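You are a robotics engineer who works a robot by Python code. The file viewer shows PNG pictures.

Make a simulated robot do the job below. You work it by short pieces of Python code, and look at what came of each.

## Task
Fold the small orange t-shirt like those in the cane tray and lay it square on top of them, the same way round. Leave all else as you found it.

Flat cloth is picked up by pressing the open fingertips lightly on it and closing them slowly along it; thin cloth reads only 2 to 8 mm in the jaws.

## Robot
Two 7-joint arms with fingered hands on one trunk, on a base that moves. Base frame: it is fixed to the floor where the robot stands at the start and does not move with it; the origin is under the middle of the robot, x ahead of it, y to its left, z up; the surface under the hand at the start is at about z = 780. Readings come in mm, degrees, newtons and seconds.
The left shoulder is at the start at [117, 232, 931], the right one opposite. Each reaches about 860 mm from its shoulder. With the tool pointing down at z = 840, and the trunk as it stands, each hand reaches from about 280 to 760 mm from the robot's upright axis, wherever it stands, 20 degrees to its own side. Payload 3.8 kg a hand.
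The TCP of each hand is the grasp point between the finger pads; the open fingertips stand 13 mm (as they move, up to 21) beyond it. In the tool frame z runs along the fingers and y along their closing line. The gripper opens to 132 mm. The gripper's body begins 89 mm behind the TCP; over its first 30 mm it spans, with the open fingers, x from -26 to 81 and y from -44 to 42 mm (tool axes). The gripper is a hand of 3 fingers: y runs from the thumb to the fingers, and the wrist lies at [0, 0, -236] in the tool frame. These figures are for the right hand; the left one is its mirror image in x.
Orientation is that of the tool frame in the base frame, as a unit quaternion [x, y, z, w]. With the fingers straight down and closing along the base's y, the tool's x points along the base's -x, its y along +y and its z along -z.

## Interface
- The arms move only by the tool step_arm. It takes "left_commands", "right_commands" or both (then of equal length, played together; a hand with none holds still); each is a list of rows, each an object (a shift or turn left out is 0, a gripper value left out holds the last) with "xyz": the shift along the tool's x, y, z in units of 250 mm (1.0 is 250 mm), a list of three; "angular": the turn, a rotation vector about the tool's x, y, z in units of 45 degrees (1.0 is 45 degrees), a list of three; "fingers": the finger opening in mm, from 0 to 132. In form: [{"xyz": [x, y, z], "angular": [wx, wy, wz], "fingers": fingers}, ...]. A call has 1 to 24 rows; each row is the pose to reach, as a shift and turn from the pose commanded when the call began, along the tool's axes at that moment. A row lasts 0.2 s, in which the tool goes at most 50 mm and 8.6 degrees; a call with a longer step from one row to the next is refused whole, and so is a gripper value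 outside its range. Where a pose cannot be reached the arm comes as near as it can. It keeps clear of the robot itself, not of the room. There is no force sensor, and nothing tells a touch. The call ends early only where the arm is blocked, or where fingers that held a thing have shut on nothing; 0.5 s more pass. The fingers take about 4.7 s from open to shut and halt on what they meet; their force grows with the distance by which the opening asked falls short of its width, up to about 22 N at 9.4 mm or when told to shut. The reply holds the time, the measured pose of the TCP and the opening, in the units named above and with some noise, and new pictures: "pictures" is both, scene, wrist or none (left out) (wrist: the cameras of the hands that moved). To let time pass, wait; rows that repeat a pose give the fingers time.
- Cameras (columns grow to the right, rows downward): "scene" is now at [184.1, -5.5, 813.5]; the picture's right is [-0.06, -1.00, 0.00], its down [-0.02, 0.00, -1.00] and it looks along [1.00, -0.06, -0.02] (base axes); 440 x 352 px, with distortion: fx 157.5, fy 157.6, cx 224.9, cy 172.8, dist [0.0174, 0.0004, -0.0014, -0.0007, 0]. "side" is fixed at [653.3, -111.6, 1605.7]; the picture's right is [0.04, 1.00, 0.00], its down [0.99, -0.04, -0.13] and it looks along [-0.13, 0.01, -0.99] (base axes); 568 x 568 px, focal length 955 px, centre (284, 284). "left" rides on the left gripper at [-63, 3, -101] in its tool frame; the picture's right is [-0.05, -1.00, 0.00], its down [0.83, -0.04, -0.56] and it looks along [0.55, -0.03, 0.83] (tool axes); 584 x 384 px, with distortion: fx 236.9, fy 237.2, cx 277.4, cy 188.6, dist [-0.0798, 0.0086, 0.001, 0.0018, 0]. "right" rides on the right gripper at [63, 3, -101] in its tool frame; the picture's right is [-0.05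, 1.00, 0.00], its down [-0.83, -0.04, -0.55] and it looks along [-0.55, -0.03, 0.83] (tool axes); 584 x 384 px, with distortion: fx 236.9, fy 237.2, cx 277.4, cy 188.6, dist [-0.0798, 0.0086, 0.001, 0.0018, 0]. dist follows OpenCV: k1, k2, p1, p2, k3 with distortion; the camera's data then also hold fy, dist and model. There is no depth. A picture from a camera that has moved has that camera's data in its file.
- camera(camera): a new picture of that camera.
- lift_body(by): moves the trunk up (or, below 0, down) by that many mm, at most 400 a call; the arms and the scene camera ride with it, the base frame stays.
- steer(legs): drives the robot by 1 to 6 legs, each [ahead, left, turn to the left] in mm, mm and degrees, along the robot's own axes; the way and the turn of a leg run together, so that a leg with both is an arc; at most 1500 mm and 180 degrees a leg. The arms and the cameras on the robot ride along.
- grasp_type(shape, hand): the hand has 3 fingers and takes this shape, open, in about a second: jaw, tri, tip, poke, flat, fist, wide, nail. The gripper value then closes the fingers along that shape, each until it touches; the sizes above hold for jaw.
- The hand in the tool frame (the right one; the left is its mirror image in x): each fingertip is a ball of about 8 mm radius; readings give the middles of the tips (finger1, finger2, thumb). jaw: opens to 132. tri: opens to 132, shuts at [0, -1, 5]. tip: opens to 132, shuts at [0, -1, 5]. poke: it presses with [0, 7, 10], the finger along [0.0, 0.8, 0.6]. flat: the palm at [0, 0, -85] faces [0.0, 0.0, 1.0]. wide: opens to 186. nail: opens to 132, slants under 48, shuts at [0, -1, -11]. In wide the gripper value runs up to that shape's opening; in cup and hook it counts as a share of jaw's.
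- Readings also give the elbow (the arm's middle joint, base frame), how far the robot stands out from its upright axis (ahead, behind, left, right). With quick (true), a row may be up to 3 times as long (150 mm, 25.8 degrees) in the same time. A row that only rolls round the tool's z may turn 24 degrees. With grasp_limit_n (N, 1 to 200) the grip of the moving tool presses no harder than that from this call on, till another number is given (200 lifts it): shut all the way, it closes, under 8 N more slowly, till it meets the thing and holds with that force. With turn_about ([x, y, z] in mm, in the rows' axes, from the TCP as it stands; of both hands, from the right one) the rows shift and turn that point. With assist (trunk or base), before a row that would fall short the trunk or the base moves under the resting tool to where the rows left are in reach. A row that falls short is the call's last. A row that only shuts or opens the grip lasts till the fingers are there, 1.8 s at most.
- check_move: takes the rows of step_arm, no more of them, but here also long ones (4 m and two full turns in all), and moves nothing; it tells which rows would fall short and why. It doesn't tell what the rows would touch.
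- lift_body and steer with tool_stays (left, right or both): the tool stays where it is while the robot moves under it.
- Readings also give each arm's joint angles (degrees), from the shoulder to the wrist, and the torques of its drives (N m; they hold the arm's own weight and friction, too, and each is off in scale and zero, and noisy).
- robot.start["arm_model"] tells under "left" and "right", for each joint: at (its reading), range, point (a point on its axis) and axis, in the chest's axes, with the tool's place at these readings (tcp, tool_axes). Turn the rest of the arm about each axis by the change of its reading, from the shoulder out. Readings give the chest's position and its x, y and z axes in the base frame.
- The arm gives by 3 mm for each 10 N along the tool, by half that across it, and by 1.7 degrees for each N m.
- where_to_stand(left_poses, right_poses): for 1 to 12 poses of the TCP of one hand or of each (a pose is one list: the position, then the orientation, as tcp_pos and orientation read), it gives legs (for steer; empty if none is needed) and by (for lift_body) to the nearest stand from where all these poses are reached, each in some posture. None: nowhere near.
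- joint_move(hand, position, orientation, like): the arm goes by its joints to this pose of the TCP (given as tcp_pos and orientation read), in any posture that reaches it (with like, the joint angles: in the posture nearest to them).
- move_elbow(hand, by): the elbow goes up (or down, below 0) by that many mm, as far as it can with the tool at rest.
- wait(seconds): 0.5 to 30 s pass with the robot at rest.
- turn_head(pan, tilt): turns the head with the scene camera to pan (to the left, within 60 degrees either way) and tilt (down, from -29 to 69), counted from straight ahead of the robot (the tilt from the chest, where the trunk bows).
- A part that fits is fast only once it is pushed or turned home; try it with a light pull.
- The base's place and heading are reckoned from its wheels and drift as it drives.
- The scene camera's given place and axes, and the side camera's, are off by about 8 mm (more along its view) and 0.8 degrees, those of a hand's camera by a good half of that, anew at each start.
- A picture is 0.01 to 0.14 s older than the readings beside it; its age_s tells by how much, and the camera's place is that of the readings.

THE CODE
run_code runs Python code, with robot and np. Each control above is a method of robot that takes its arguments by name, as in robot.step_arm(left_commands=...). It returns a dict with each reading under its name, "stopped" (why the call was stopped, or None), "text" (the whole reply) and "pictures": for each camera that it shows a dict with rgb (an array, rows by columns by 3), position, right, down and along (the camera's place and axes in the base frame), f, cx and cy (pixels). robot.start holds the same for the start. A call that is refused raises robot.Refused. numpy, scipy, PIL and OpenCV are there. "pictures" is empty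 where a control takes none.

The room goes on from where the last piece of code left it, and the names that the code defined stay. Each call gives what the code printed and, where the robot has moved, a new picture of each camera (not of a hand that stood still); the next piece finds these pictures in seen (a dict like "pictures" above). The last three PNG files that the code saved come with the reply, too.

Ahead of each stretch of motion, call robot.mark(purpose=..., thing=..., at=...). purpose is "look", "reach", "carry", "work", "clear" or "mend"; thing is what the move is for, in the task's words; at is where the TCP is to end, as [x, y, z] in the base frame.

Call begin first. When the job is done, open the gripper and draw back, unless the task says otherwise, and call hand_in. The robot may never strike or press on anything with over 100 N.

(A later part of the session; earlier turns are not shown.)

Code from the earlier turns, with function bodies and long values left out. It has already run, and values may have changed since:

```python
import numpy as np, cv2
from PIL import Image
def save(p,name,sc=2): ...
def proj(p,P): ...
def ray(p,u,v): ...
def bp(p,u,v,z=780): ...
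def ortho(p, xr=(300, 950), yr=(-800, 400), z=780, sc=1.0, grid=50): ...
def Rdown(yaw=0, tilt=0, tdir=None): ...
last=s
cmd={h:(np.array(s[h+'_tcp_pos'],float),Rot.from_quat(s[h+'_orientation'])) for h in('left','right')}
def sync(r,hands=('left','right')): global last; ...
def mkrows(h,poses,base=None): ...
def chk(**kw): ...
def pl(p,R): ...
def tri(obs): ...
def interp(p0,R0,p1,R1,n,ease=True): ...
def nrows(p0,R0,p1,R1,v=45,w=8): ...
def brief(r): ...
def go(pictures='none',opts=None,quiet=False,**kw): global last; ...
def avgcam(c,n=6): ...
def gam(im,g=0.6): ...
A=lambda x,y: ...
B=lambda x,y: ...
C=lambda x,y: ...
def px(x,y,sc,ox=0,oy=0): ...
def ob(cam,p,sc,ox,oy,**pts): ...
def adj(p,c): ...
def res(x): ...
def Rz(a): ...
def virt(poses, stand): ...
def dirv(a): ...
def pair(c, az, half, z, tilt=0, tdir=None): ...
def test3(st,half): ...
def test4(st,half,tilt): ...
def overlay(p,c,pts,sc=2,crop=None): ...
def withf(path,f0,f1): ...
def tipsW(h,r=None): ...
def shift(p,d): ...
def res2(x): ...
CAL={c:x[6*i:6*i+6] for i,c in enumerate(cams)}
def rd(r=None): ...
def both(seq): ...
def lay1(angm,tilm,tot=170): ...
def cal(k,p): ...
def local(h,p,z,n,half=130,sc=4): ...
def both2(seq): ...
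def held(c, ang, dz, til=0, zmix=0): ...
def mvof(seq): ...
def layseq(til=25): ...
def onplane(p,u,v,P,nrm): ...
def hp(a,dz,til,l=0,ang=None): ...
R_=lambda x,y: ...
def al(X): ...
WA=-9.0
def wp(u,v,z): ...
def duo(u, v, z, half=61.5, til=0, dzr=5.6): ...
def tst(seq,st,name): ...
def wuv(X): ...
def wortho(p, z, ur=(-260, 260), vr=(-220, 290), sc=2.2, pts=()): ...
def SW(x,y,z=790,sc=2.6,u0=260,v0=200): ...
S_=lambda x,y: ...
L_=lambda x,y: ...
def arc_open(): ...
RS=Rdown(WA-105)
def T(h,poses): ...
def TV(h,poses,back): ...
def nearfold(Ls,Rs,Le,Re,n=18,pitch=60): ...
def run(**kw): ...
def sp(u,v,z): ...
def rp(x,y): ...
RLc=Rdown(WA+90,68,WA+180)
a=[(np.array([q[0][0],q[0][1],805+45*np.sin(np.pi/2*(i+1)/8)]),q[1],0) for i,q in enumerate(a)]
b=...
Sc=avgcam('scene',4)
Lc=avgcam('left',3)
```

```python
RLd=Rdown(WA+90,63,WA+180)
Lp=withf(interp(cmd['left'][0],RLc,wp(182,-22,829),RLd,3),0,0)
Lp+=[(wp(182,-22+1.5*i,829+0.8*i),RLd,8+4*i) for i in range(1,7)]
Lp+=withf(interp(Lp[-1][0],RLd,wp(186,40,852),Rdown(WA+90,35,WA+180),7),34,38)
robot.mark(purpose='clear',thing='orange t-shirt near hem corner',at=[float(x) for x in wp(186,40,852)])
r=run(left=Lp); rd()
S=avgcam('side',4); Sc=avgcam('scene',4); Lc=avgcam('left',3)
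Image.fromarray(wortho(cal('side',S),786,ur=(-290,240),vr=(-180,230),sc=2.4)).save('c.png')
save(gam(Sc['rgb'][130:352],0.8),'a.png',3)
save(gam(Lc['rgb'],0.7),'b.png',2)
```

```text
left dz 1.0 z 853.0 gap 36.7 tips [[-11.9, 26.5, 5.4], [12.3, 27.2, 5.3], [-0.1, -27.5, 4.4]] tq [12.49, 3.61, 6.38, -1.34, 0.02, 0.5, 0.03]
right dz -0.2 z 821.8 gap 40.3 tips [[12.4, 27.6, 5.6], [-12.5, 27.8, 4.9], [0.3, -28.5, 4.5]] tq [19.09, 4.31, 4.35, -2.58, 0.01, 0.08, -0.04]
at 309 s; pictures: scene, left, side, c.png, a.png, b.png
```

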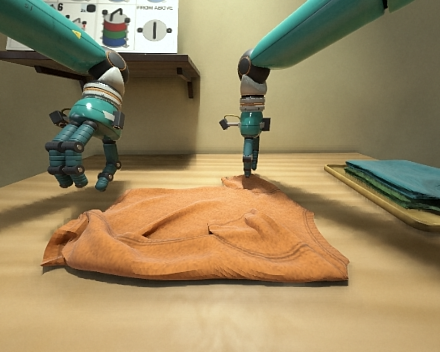

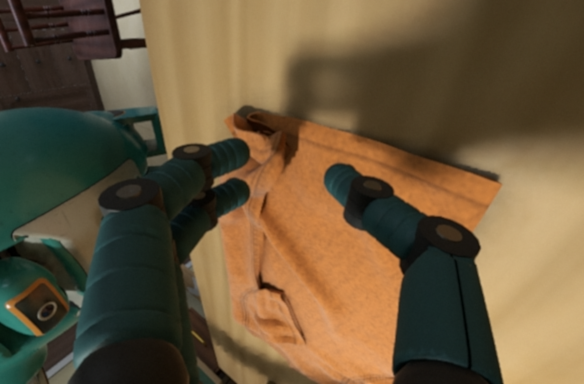

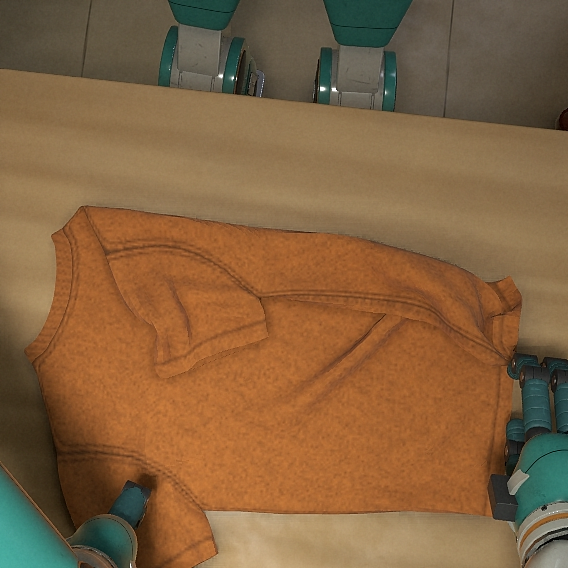

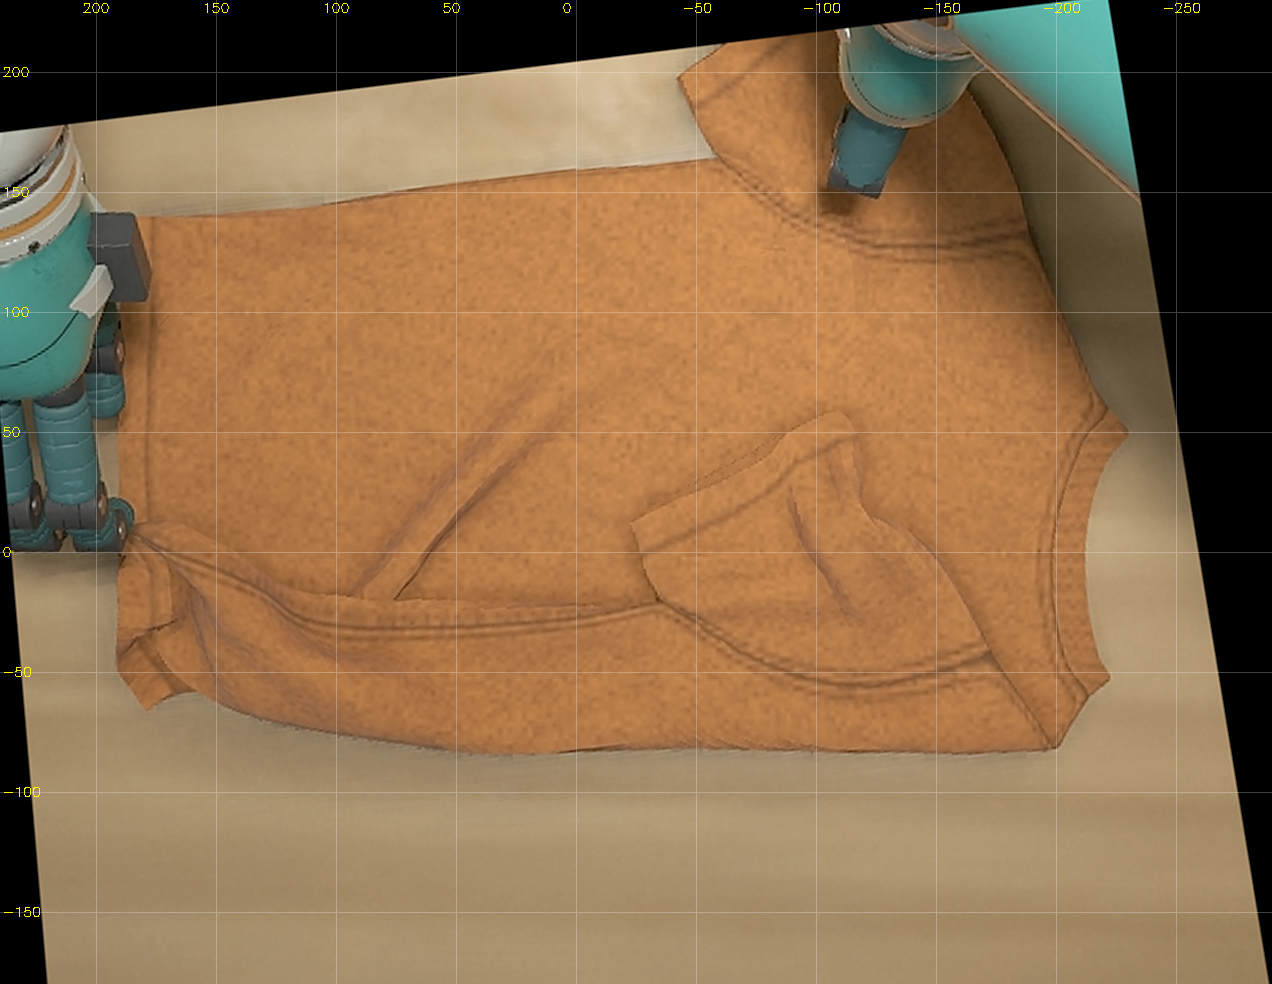

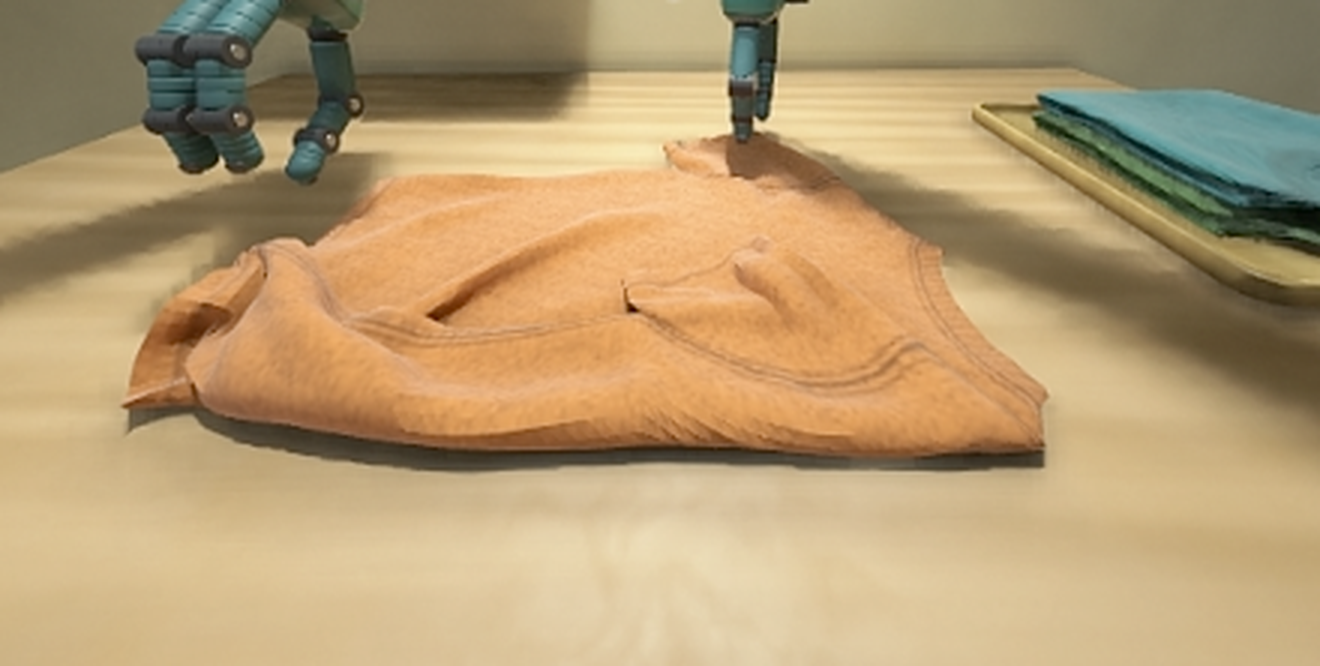

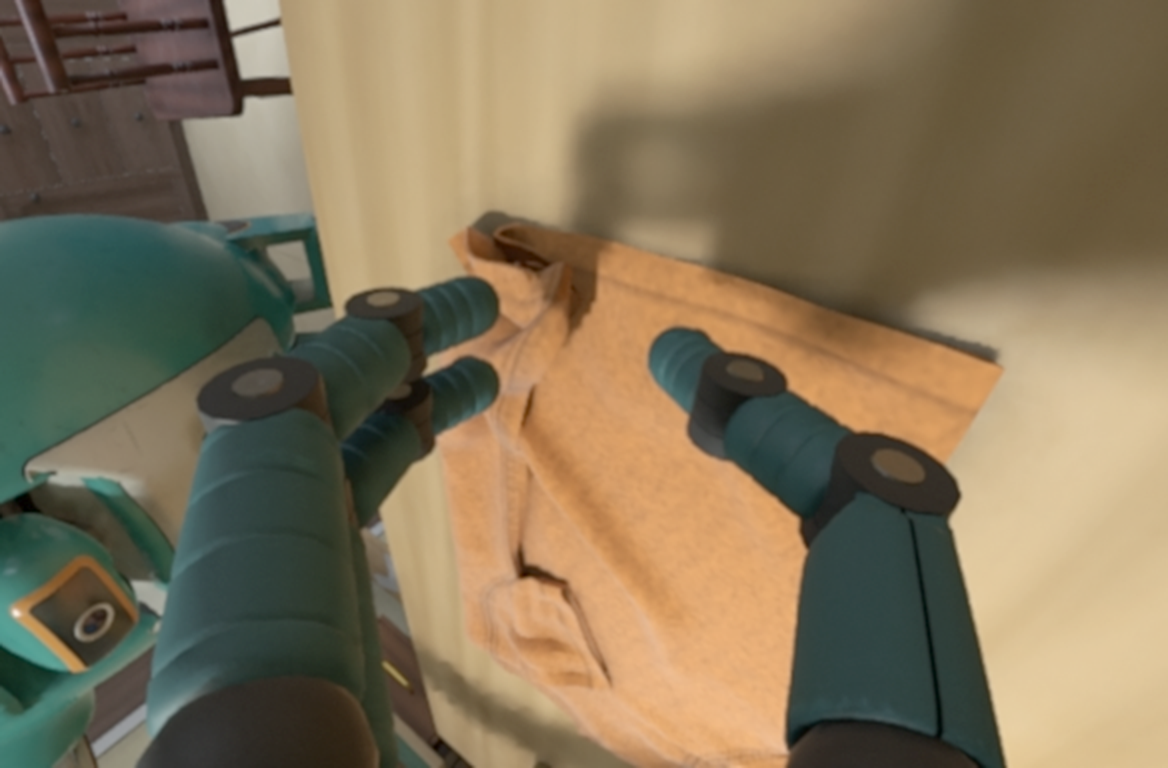

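```python
import inspect
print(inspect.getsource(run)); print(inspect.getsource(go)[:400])
ps=avgcam('side',6); pr=avgcam('right',4); pl=avgcam('left',4)
Image.fromarray(wortho(cal('side',ps),783,ur=(-280,260),vr=(-150,290),sc=2.2,pts=list(tipsW('right')))).save('a.png')
save(gam(pr['rgb'],0.7),'b.png'); save(gam(pl['rgb'],0.7),'c.png')
print(CAL.keys(), [wuv(t) for t in tipsW('right')])
```

```text
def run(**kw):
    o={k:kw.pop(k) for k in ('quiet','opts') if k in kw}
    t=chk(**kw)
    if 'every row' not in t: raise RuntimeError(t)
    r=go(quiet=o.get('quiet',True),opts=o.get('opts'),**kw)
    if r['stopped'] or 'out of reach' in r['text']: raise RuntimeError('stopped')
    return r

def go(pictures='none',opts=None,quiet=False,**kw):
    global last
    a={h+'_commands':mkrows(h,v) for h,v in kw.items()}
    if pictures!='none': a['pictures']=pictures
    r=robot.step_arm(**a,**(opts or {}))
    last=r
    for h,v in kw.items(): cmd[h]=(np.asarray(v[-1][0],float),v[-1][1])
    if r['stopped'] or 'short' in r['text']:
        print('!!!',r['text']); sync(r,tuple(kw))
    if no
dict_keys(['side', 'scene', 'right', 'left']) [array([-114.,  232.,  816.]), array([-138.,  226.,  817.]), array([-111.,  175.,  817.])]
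at 309 s; pictures: a.png, b.png, c.png
```

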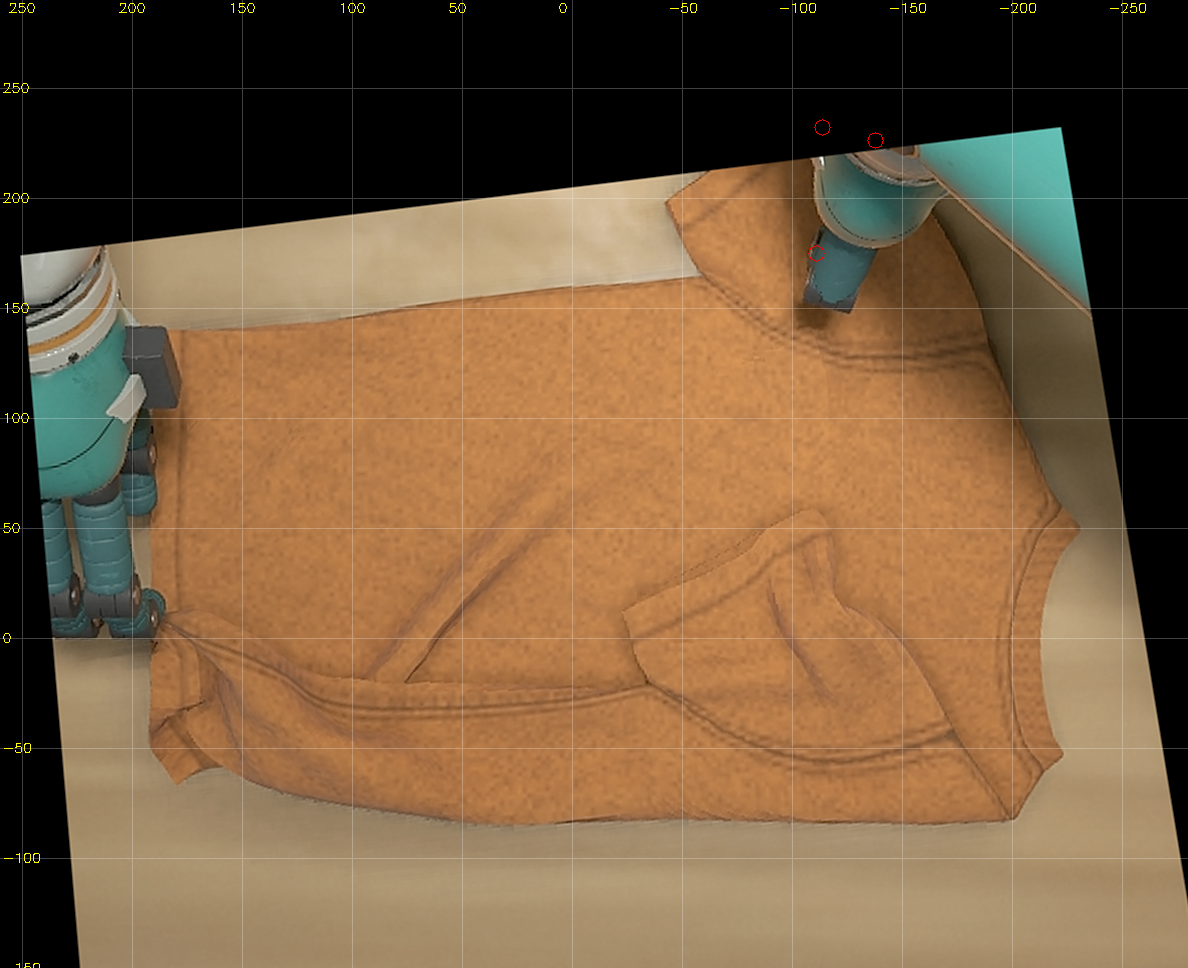

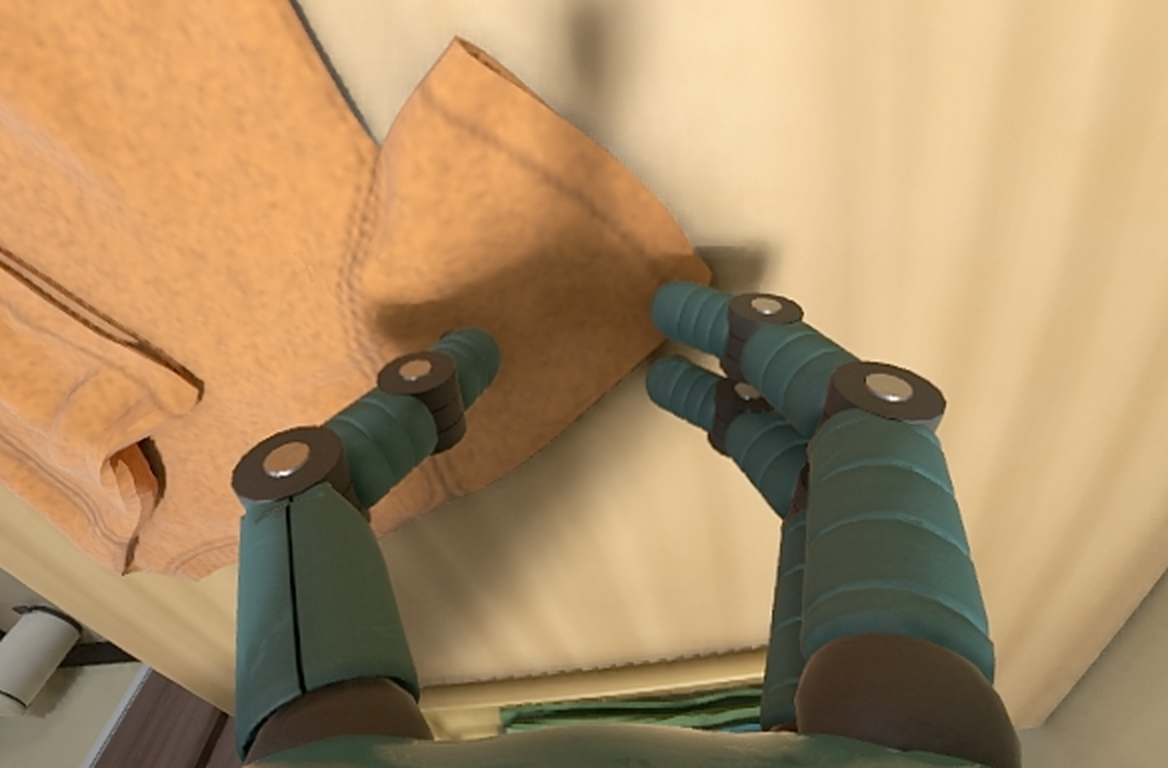

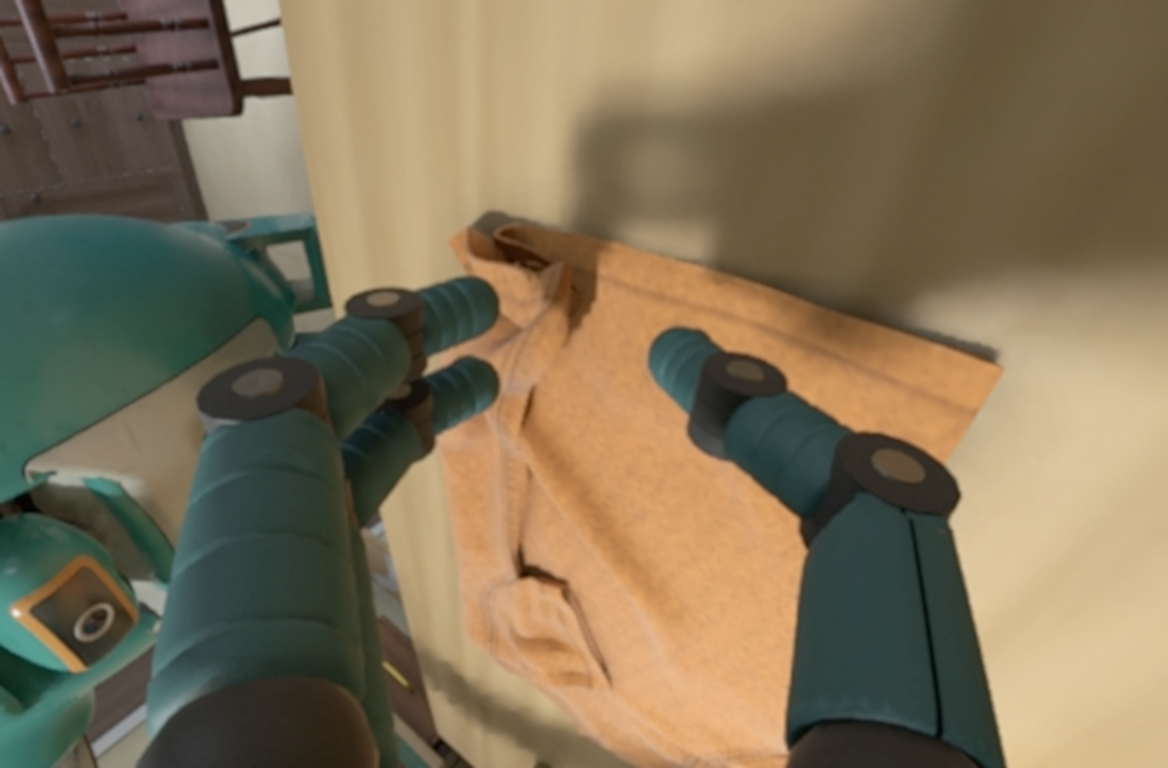

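```python
Image.fromarray(wortho(cal('left',pl),781,ur=(40,260),vr=(-100,200),sc=3.5,pts=list(tipsW('left')))).save('a.png')
Image.fromarray(wortho(cal('right',pr),784,ur=(-230,40),vr=(20,290),sc=3.5,pts=list(tipsW('right')))).save('b.png')
for nm,p in (('l',cal('left',pl)),('lraw',pl)):
    print(nm,wuv(bp(p,1002/2,367/2,780)), wuv(bp(p,572/2,266/2,792)))
print(wuv(bp(cal('right',pr),712/2,277/2,784)),wuv(bp(pr,712/2,277/2,784)))
for yaw in (90,105,120):
  for til in (35,50,60):
    print(yaw,til,T('left',[(wp(168,108,830),Rdown(WA+yaw)),(wp(168,108,790),Rdown(WA+yaw)),(wp(168,80,835),Rdown(WA+90,til/2,WA)),(wp(168,45,808),Rdown(WA+180-yaw,til,WA+90-yaw))]))
for til in (0,30,45,55):
    print(til,T('right',[(wp(-117,200,795),RS),(wp(-117,100,875),Rdown(WA-90,til/2,WA)),(wp(-117,0,820),Rdown(WA-75,til,WA+15))]))
print(last['left_joint angles'],last['right_joint angles'])
print([j['range'] for j in robot.start['arm_model']['left']['joints']] if 'joints' in robot.start['arm_model']['left'] else robot.start['arm_model']['left'].keys())
```

```text
l [188. 139. 780.] [184.   1. 792.]
lraw [190. 139. 780.] [186.   6. 792.]
[-125.  248.  784.] [-127.  252.  784.]
90 35 every row is in reach
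90 50 left hand would fall short: row 4 (row 4: joint 5 at its end (1 is at the shoulder); short by 9.0 mm and 5.0 degrees; another posture of the arm reaches the last pose; with assist the robot looks for a place from which the rows are in reach)
90 60 left hand would fall short: row 4 (row 4: joint 5 at its end (1 is at the shoulder); short by 21.0 mm and 15.0 degrees; another posture of the arm reaches the last pose; with assist the robot looks for a place from which the rows are in reach)
105 35 every row is in reach
105 50 every row is in reach
105 60 every row is in reach
120 35 every row is in reach
120 50 every row is in reach
120 60 every row is in reach
0 every row is in reach
30 every row is in reach
45 every row is in reach
55 every row is in reach
[113.1, 56.3, -109.0, 74.6, -50.4, 93.1, 31.6] [114.0, 29.7, -101.4, 53.3, 110.5, -72.2, 58.6]
dict_keys(['at', 'range', 'point', 'axis', 'slides', 'tcp', 'tool_axes'])
at 309 s; pictures: scene, side, a.png, b.png
```

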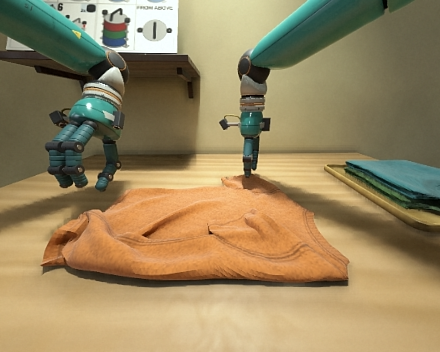

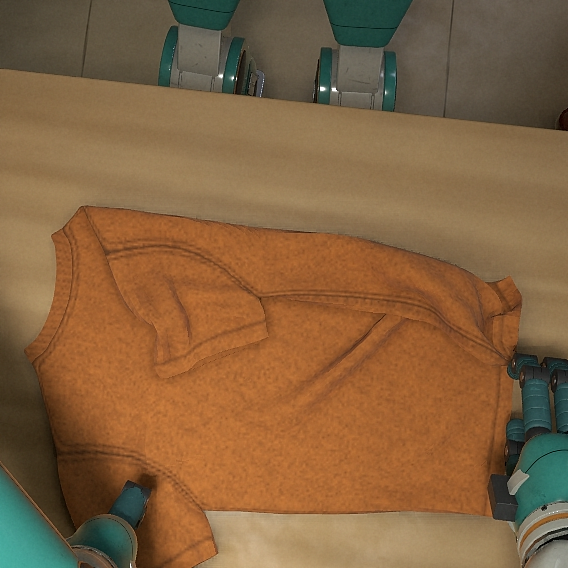

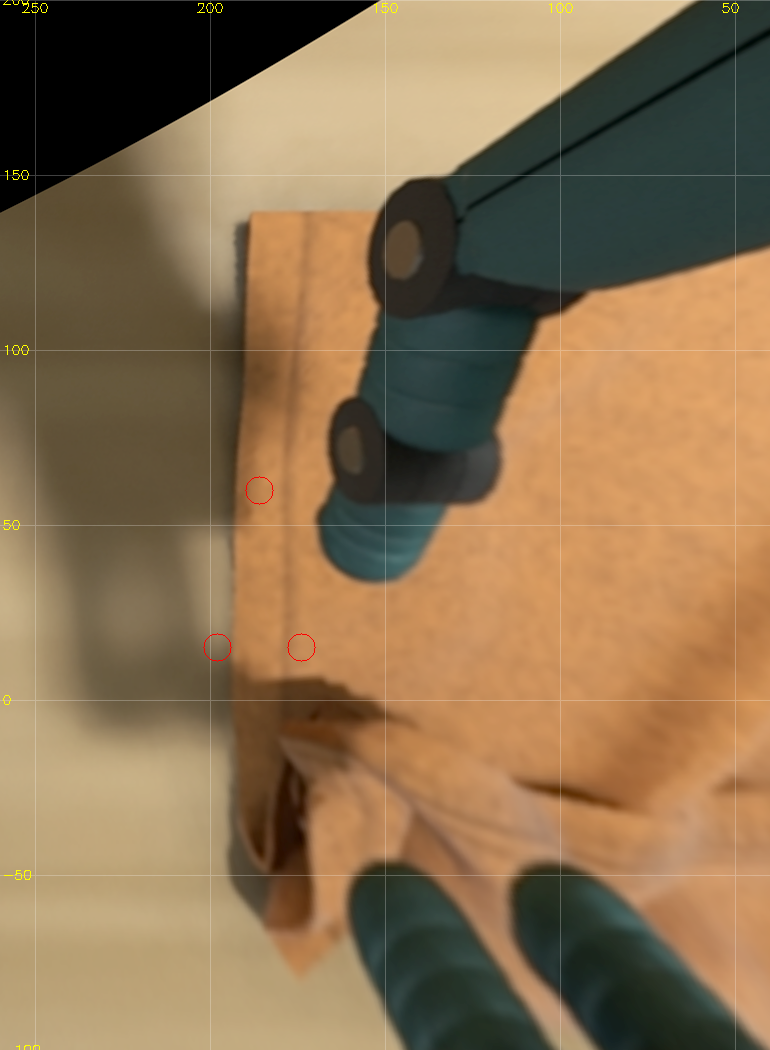

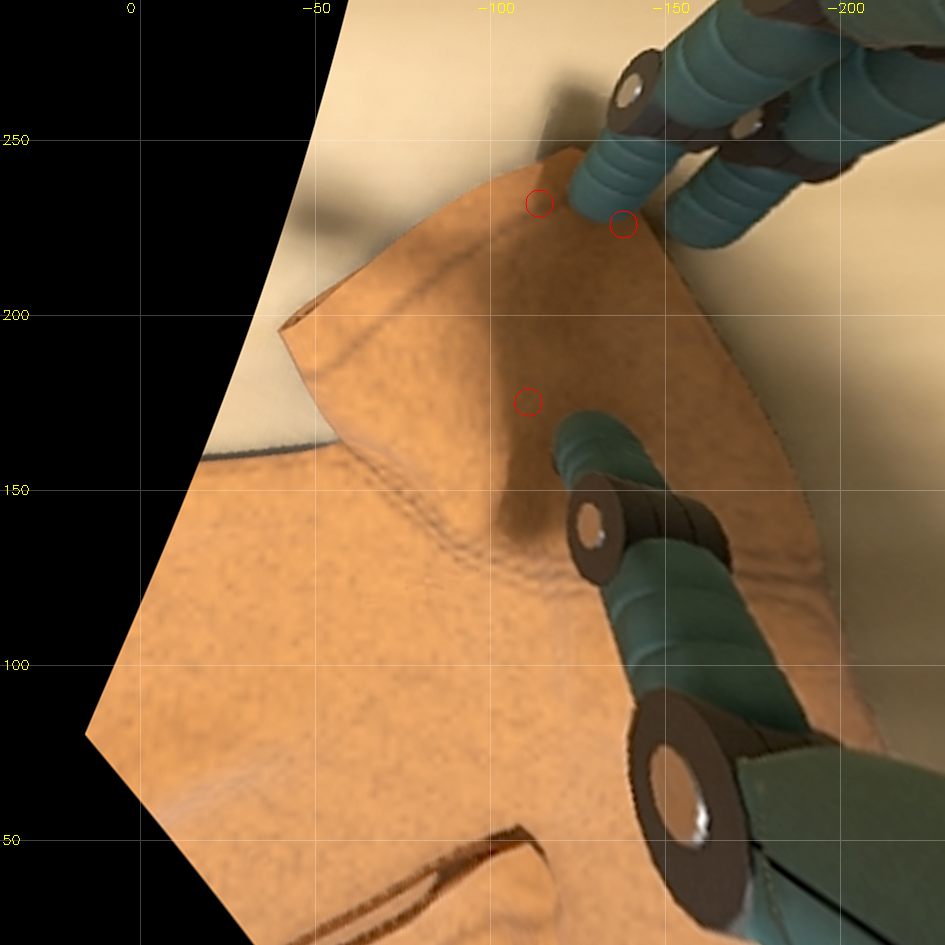

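```python
RH=Rdown(WA+110)
robot.mark(purpose='reach',thing='orange t-shirt, far hem corner and far sleeve',at=wp(168,110,790).round().tolist())
L=withf(interp(*cmd['left'],wp(168,110,808),RH,8),37,32)
R=withf(interp(*cmd['right'],wp(-116,202,812),RS,8),40,38)
run(left=L,right=R); rd()
pl=avgcam('left',4); pr=avgcam('right',3)
Image.fromarray(wortho(cal('left',pl),783,ur=(90,240),vr=(20,190),sc=4.5,pts=list(tipsW('left')))).save('a.png')
Image.fromarray(wortho(cal('right',pr),784,ur=(-200,-20),vr=(110,290),sc=4.5,pts=list(tipsW('right')))).save('b.png')
print([wuv(t) for t in tipsW('left')],[wuv(t) for t in tipsW('right')])
```

```text
left dz 0.5 z 808.5 gap 30.8 tips [[-12.0, 24.0, 4.3], [12.3, 24.2, 7.2], [0.0, -24.6, 4.2]] tq [11.4, 2.83, 7.06, -1.35, -0.11, 0.11, -0.01]
right dz -0.3 z 811.7 gap 38.9 tips [[11.3, 27.4, 4.8], [-12.0, 27.3, 4.8], [-1.0, -28.0, 3.9]] tq [19.47, 4.43, 4.38, -2.37, -0.03, 0.14, -0.01]
[array([171.,  83., 804.]), array([148.,  92., 801.]), array([176., 133., 804.])] [array([-112.,  231.,  807.]), array([-135.,  225.,  807.]), array([-110.,  174.,  808.])]
at 311 s; pictures: scene, right, left, side, a.png, b.png
```

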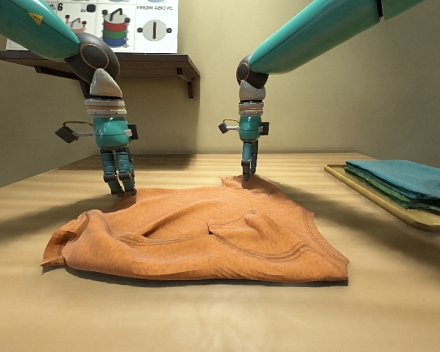

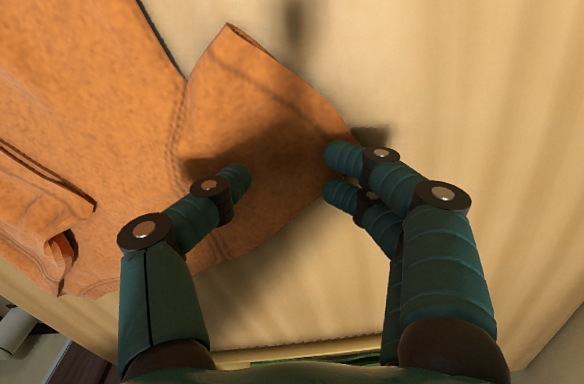

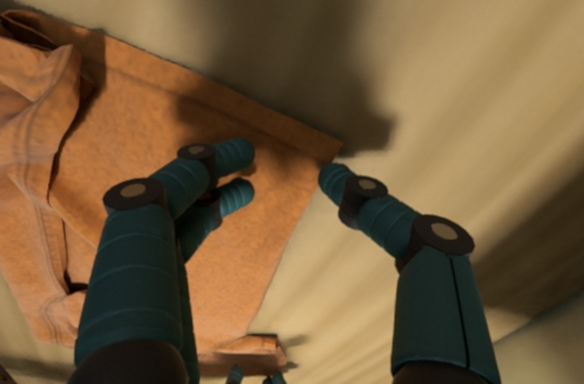

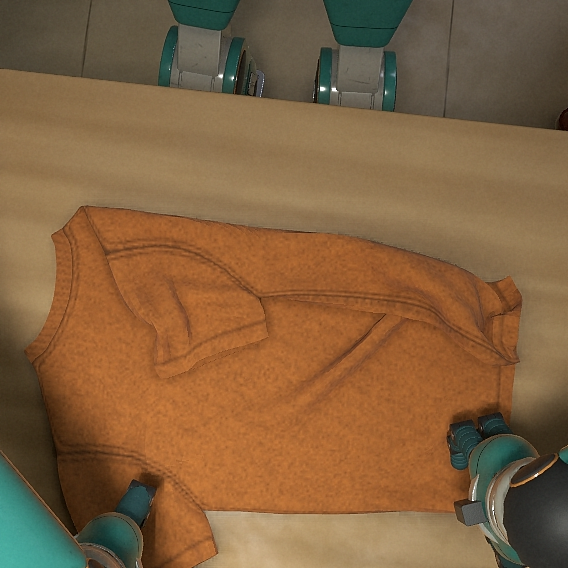

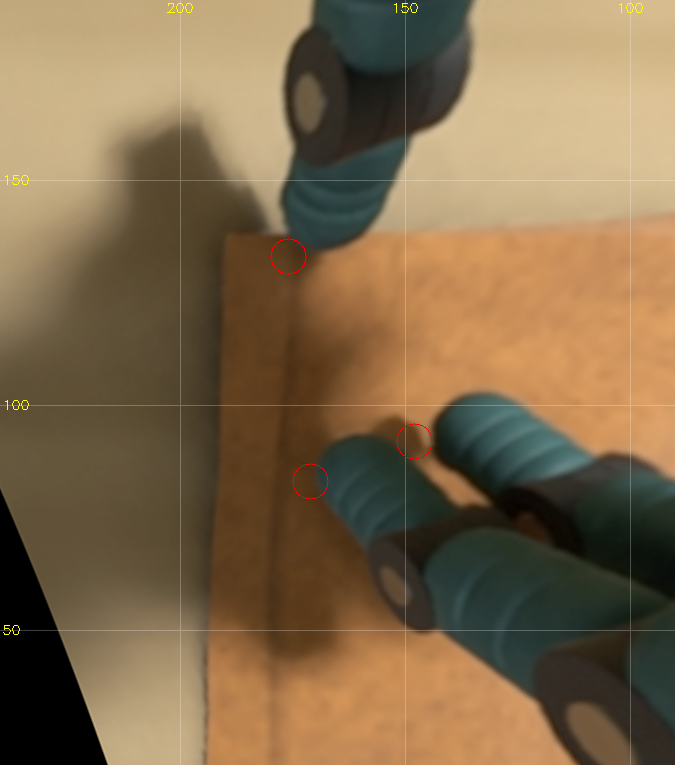

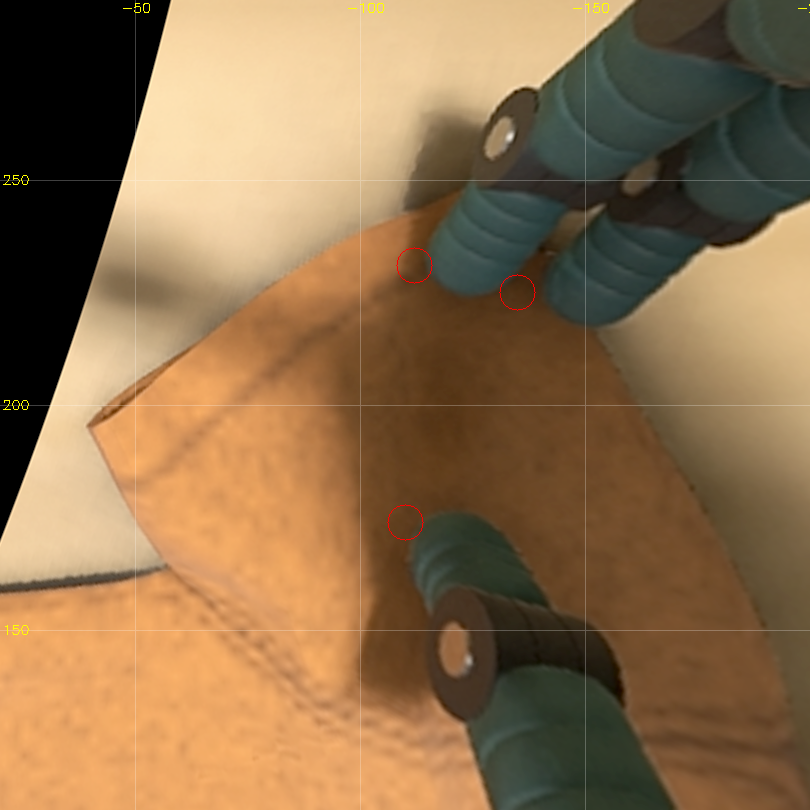

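```python
robot.mark(purpose='reach',thing='orange t-shirt, far hem corner and far sleeve',at=wp(164,98,790).round().tolist())
pL=wp(167.5,108.5,790.3); pR=wp(-116,203,795)
L=withf(interp(*cmd['left'],pL,RH,3),32,32); R=withf(interp(*cmd['right'],pR,RS,3),38,38)
yL=RH.apply([0,1,0]); yR=RS.apply([0,1,0])   # thumb -> fingers
n=9
for i in range(1,n+1):
    fl=32*(1-i/n); fr=38*(1-i/n)
    L.append((pL+yL*0.8*(32-max(fl,6))/2,RH,fl)); R.append((pR-yR*0.8*(38-max(fr,6))/2,RS,fr))
L+= [L[-1]]*2; R+=[R[-1]]*2
run(left=L,right=R); rd()
print(wuv(cmd['left'][0]),wuv(cmd['right'][0]))
pl=avgcam('left',3); pr=avgcam('right',3)
save(gam(pl['rgb'],0.6),'a.png'); save(gam(pr['rgb'],0.7),'b.png')
```

```text
left dz 0.9 z 791.2 gap 8.4 tips [[-11.5, 10.0, 4.3], [12.7, 9.7, 3.7], [0.0, -8.4, 1.8]] tq [11.08, 2.68, 5.68, -0.29, -0.1, 0.07, -0.01]
right dz 1.3 z 796.3 gap 6.4 tips [[11.7, 7.1, 2.6], [-12.3, 7.4, 2.8], [-0.5, -5.9, 1.2]] tq [17.71, 4.36, 3.89, -1.87, 0.04, -0.04, -0.02]
[164.  99. 790.] [-113.  191.  795.]
at 315 s; pictures: scene, right, left, side, a.png, b.png
```

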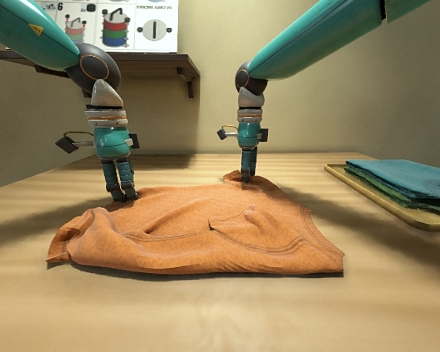

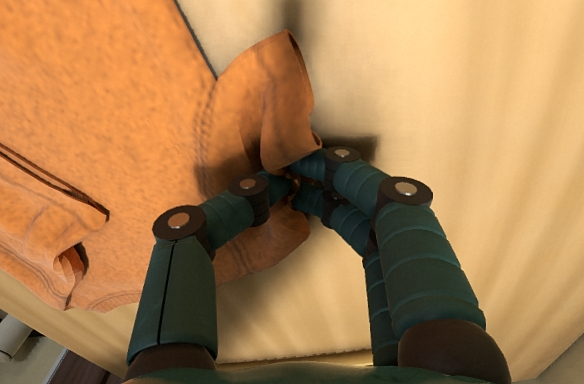

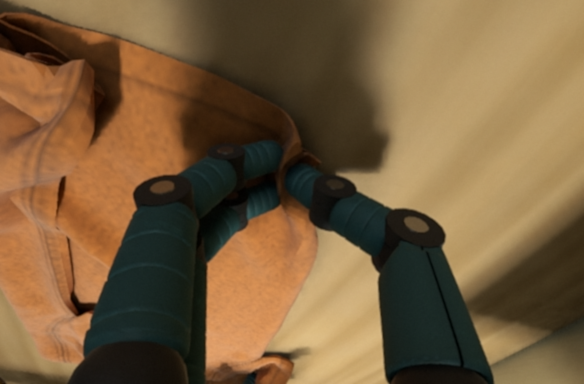

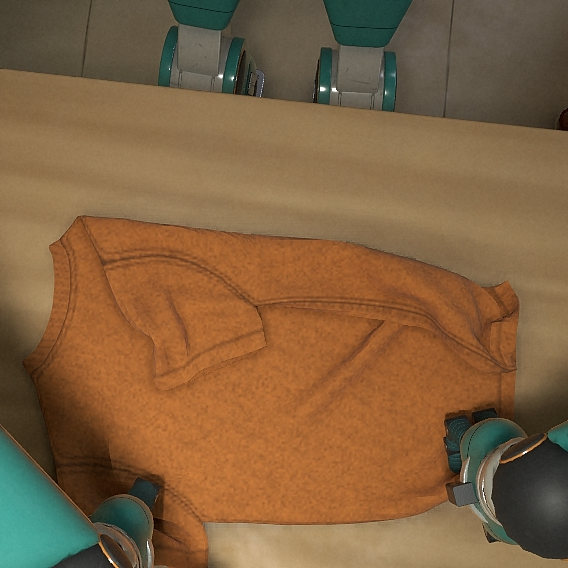

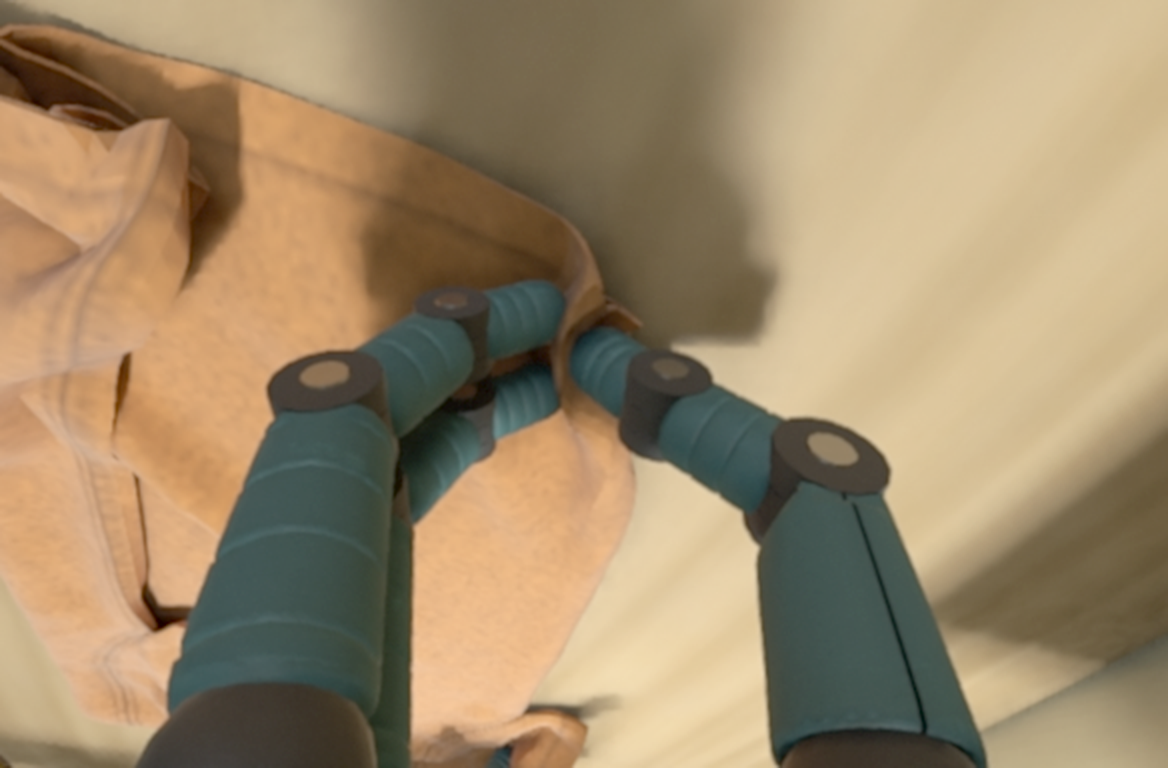

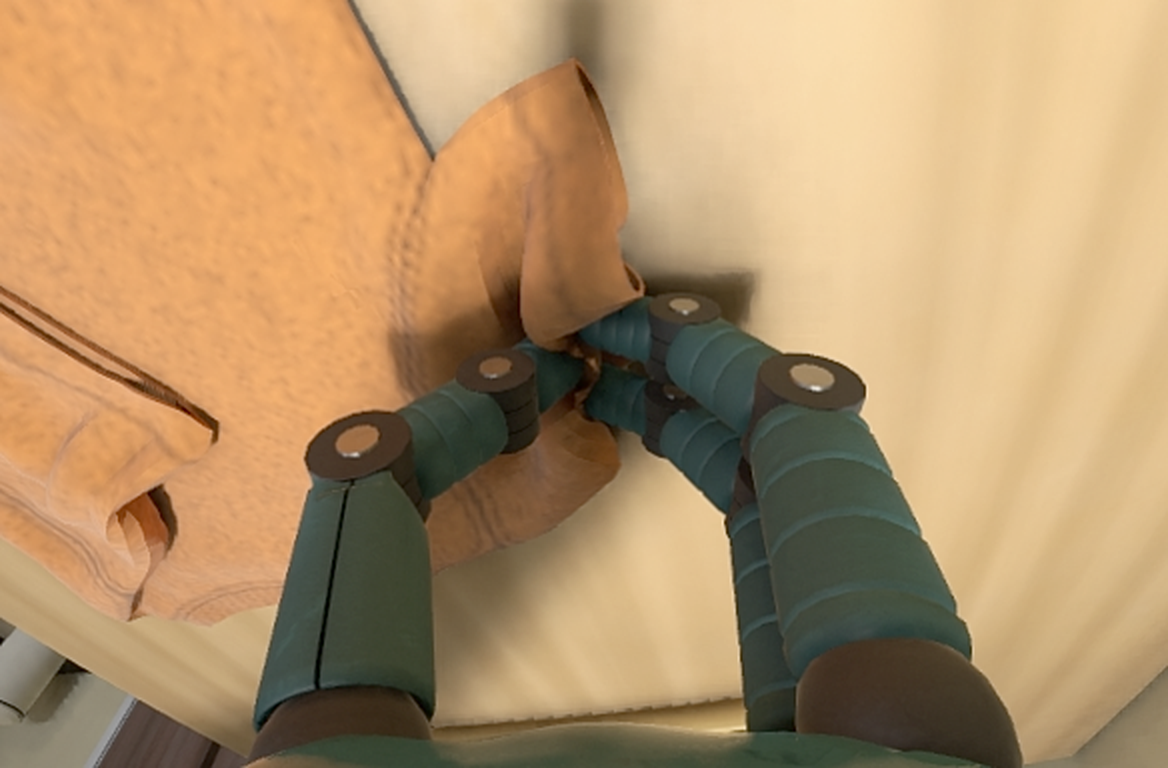

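```python
from scipy.interpolate import CubicSpline, PchipInterpolator
def spl(pts,n,ts=None):
    pts=np.array(pts,float); ts=np.linspace(0,1,len(pts)) if ts is None else np.array(ts)
    cs=CubicSpline(ts,pts,bc_type='natural'); t=np.arange(1,n+1)/n; t=0.6*t+0.4*(3*t**2-2*t**3)
    return cs(t)
n=15
A=spl([(164,98.7,790.3,110,0),(164,95,808,103,9),(164.5,85,822,92,24),(165,70,823,80,39),(166,57,815,70,50)],n)
B=spl([(-112.8,191,795,-105,0),(-113,165,850,-100,5),(-115,105,877,-92,16),(-117,50,858,-84,28),(-118,14,823,-78,36)],n)
L=[(wp(*a[:3]),Rdown(WA+a[3],a[4],WA+a[3]-90),0) for a in A]
R=[(wp(*b[:3]),Rdown(WA+b[3],b[4],WA+b[3]+90),0) for b in B]
print([round(np.linalg.norm(a[0]-b[0])) for a,b in zip(L,R)])
robot.mark(purpose='work',thing='orange t-shirt, fold the far side onto the back',at=R[-1][0].round().tolist())
run(left=L,right=R); rd()
ps=avgcam('side',4); pl=avgcam('left',3); pr=avgcam('right',3)
Image.fromarray(wortho(cal('side',ps),786,ur=(-280,260),vr=(-150,200),sc=2.2,pts=list(tipsW('right'))+list(tipsW('left')))).save('a.png')
save(gam(pl['rgb'],0.6),'b.png'); save(gam(pr['rgb'],0.7),'c.png')
```

```text
[291, 291, 290, 289, 288, 287, 286, 285, 285, 285, 285, 285, 286, 287, 287]
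left dz 1.0 z 816.0 gap 7.8 tips [[-11.5, 10.0, 4.3], [12.6, 7.9, 2.9], [0.0, -7.5, 2.3]] tq [6.28, 6.88, 6.37, 2.94, -0.64, -0.35, -0.03]
right dz 0.4 z 823.4 gap 5.6 tips [[11.7, 7.1, 2.6], [-11.8, 6.8, 4.3], [-0.5, -5.9, 1.2]] tq [13.22, 2.63, 4.24, 0.11, -0.33, -0.36, -0.03]
at 319 s; pictures: scene, right, left, side, a.png, b.png, c.png
```

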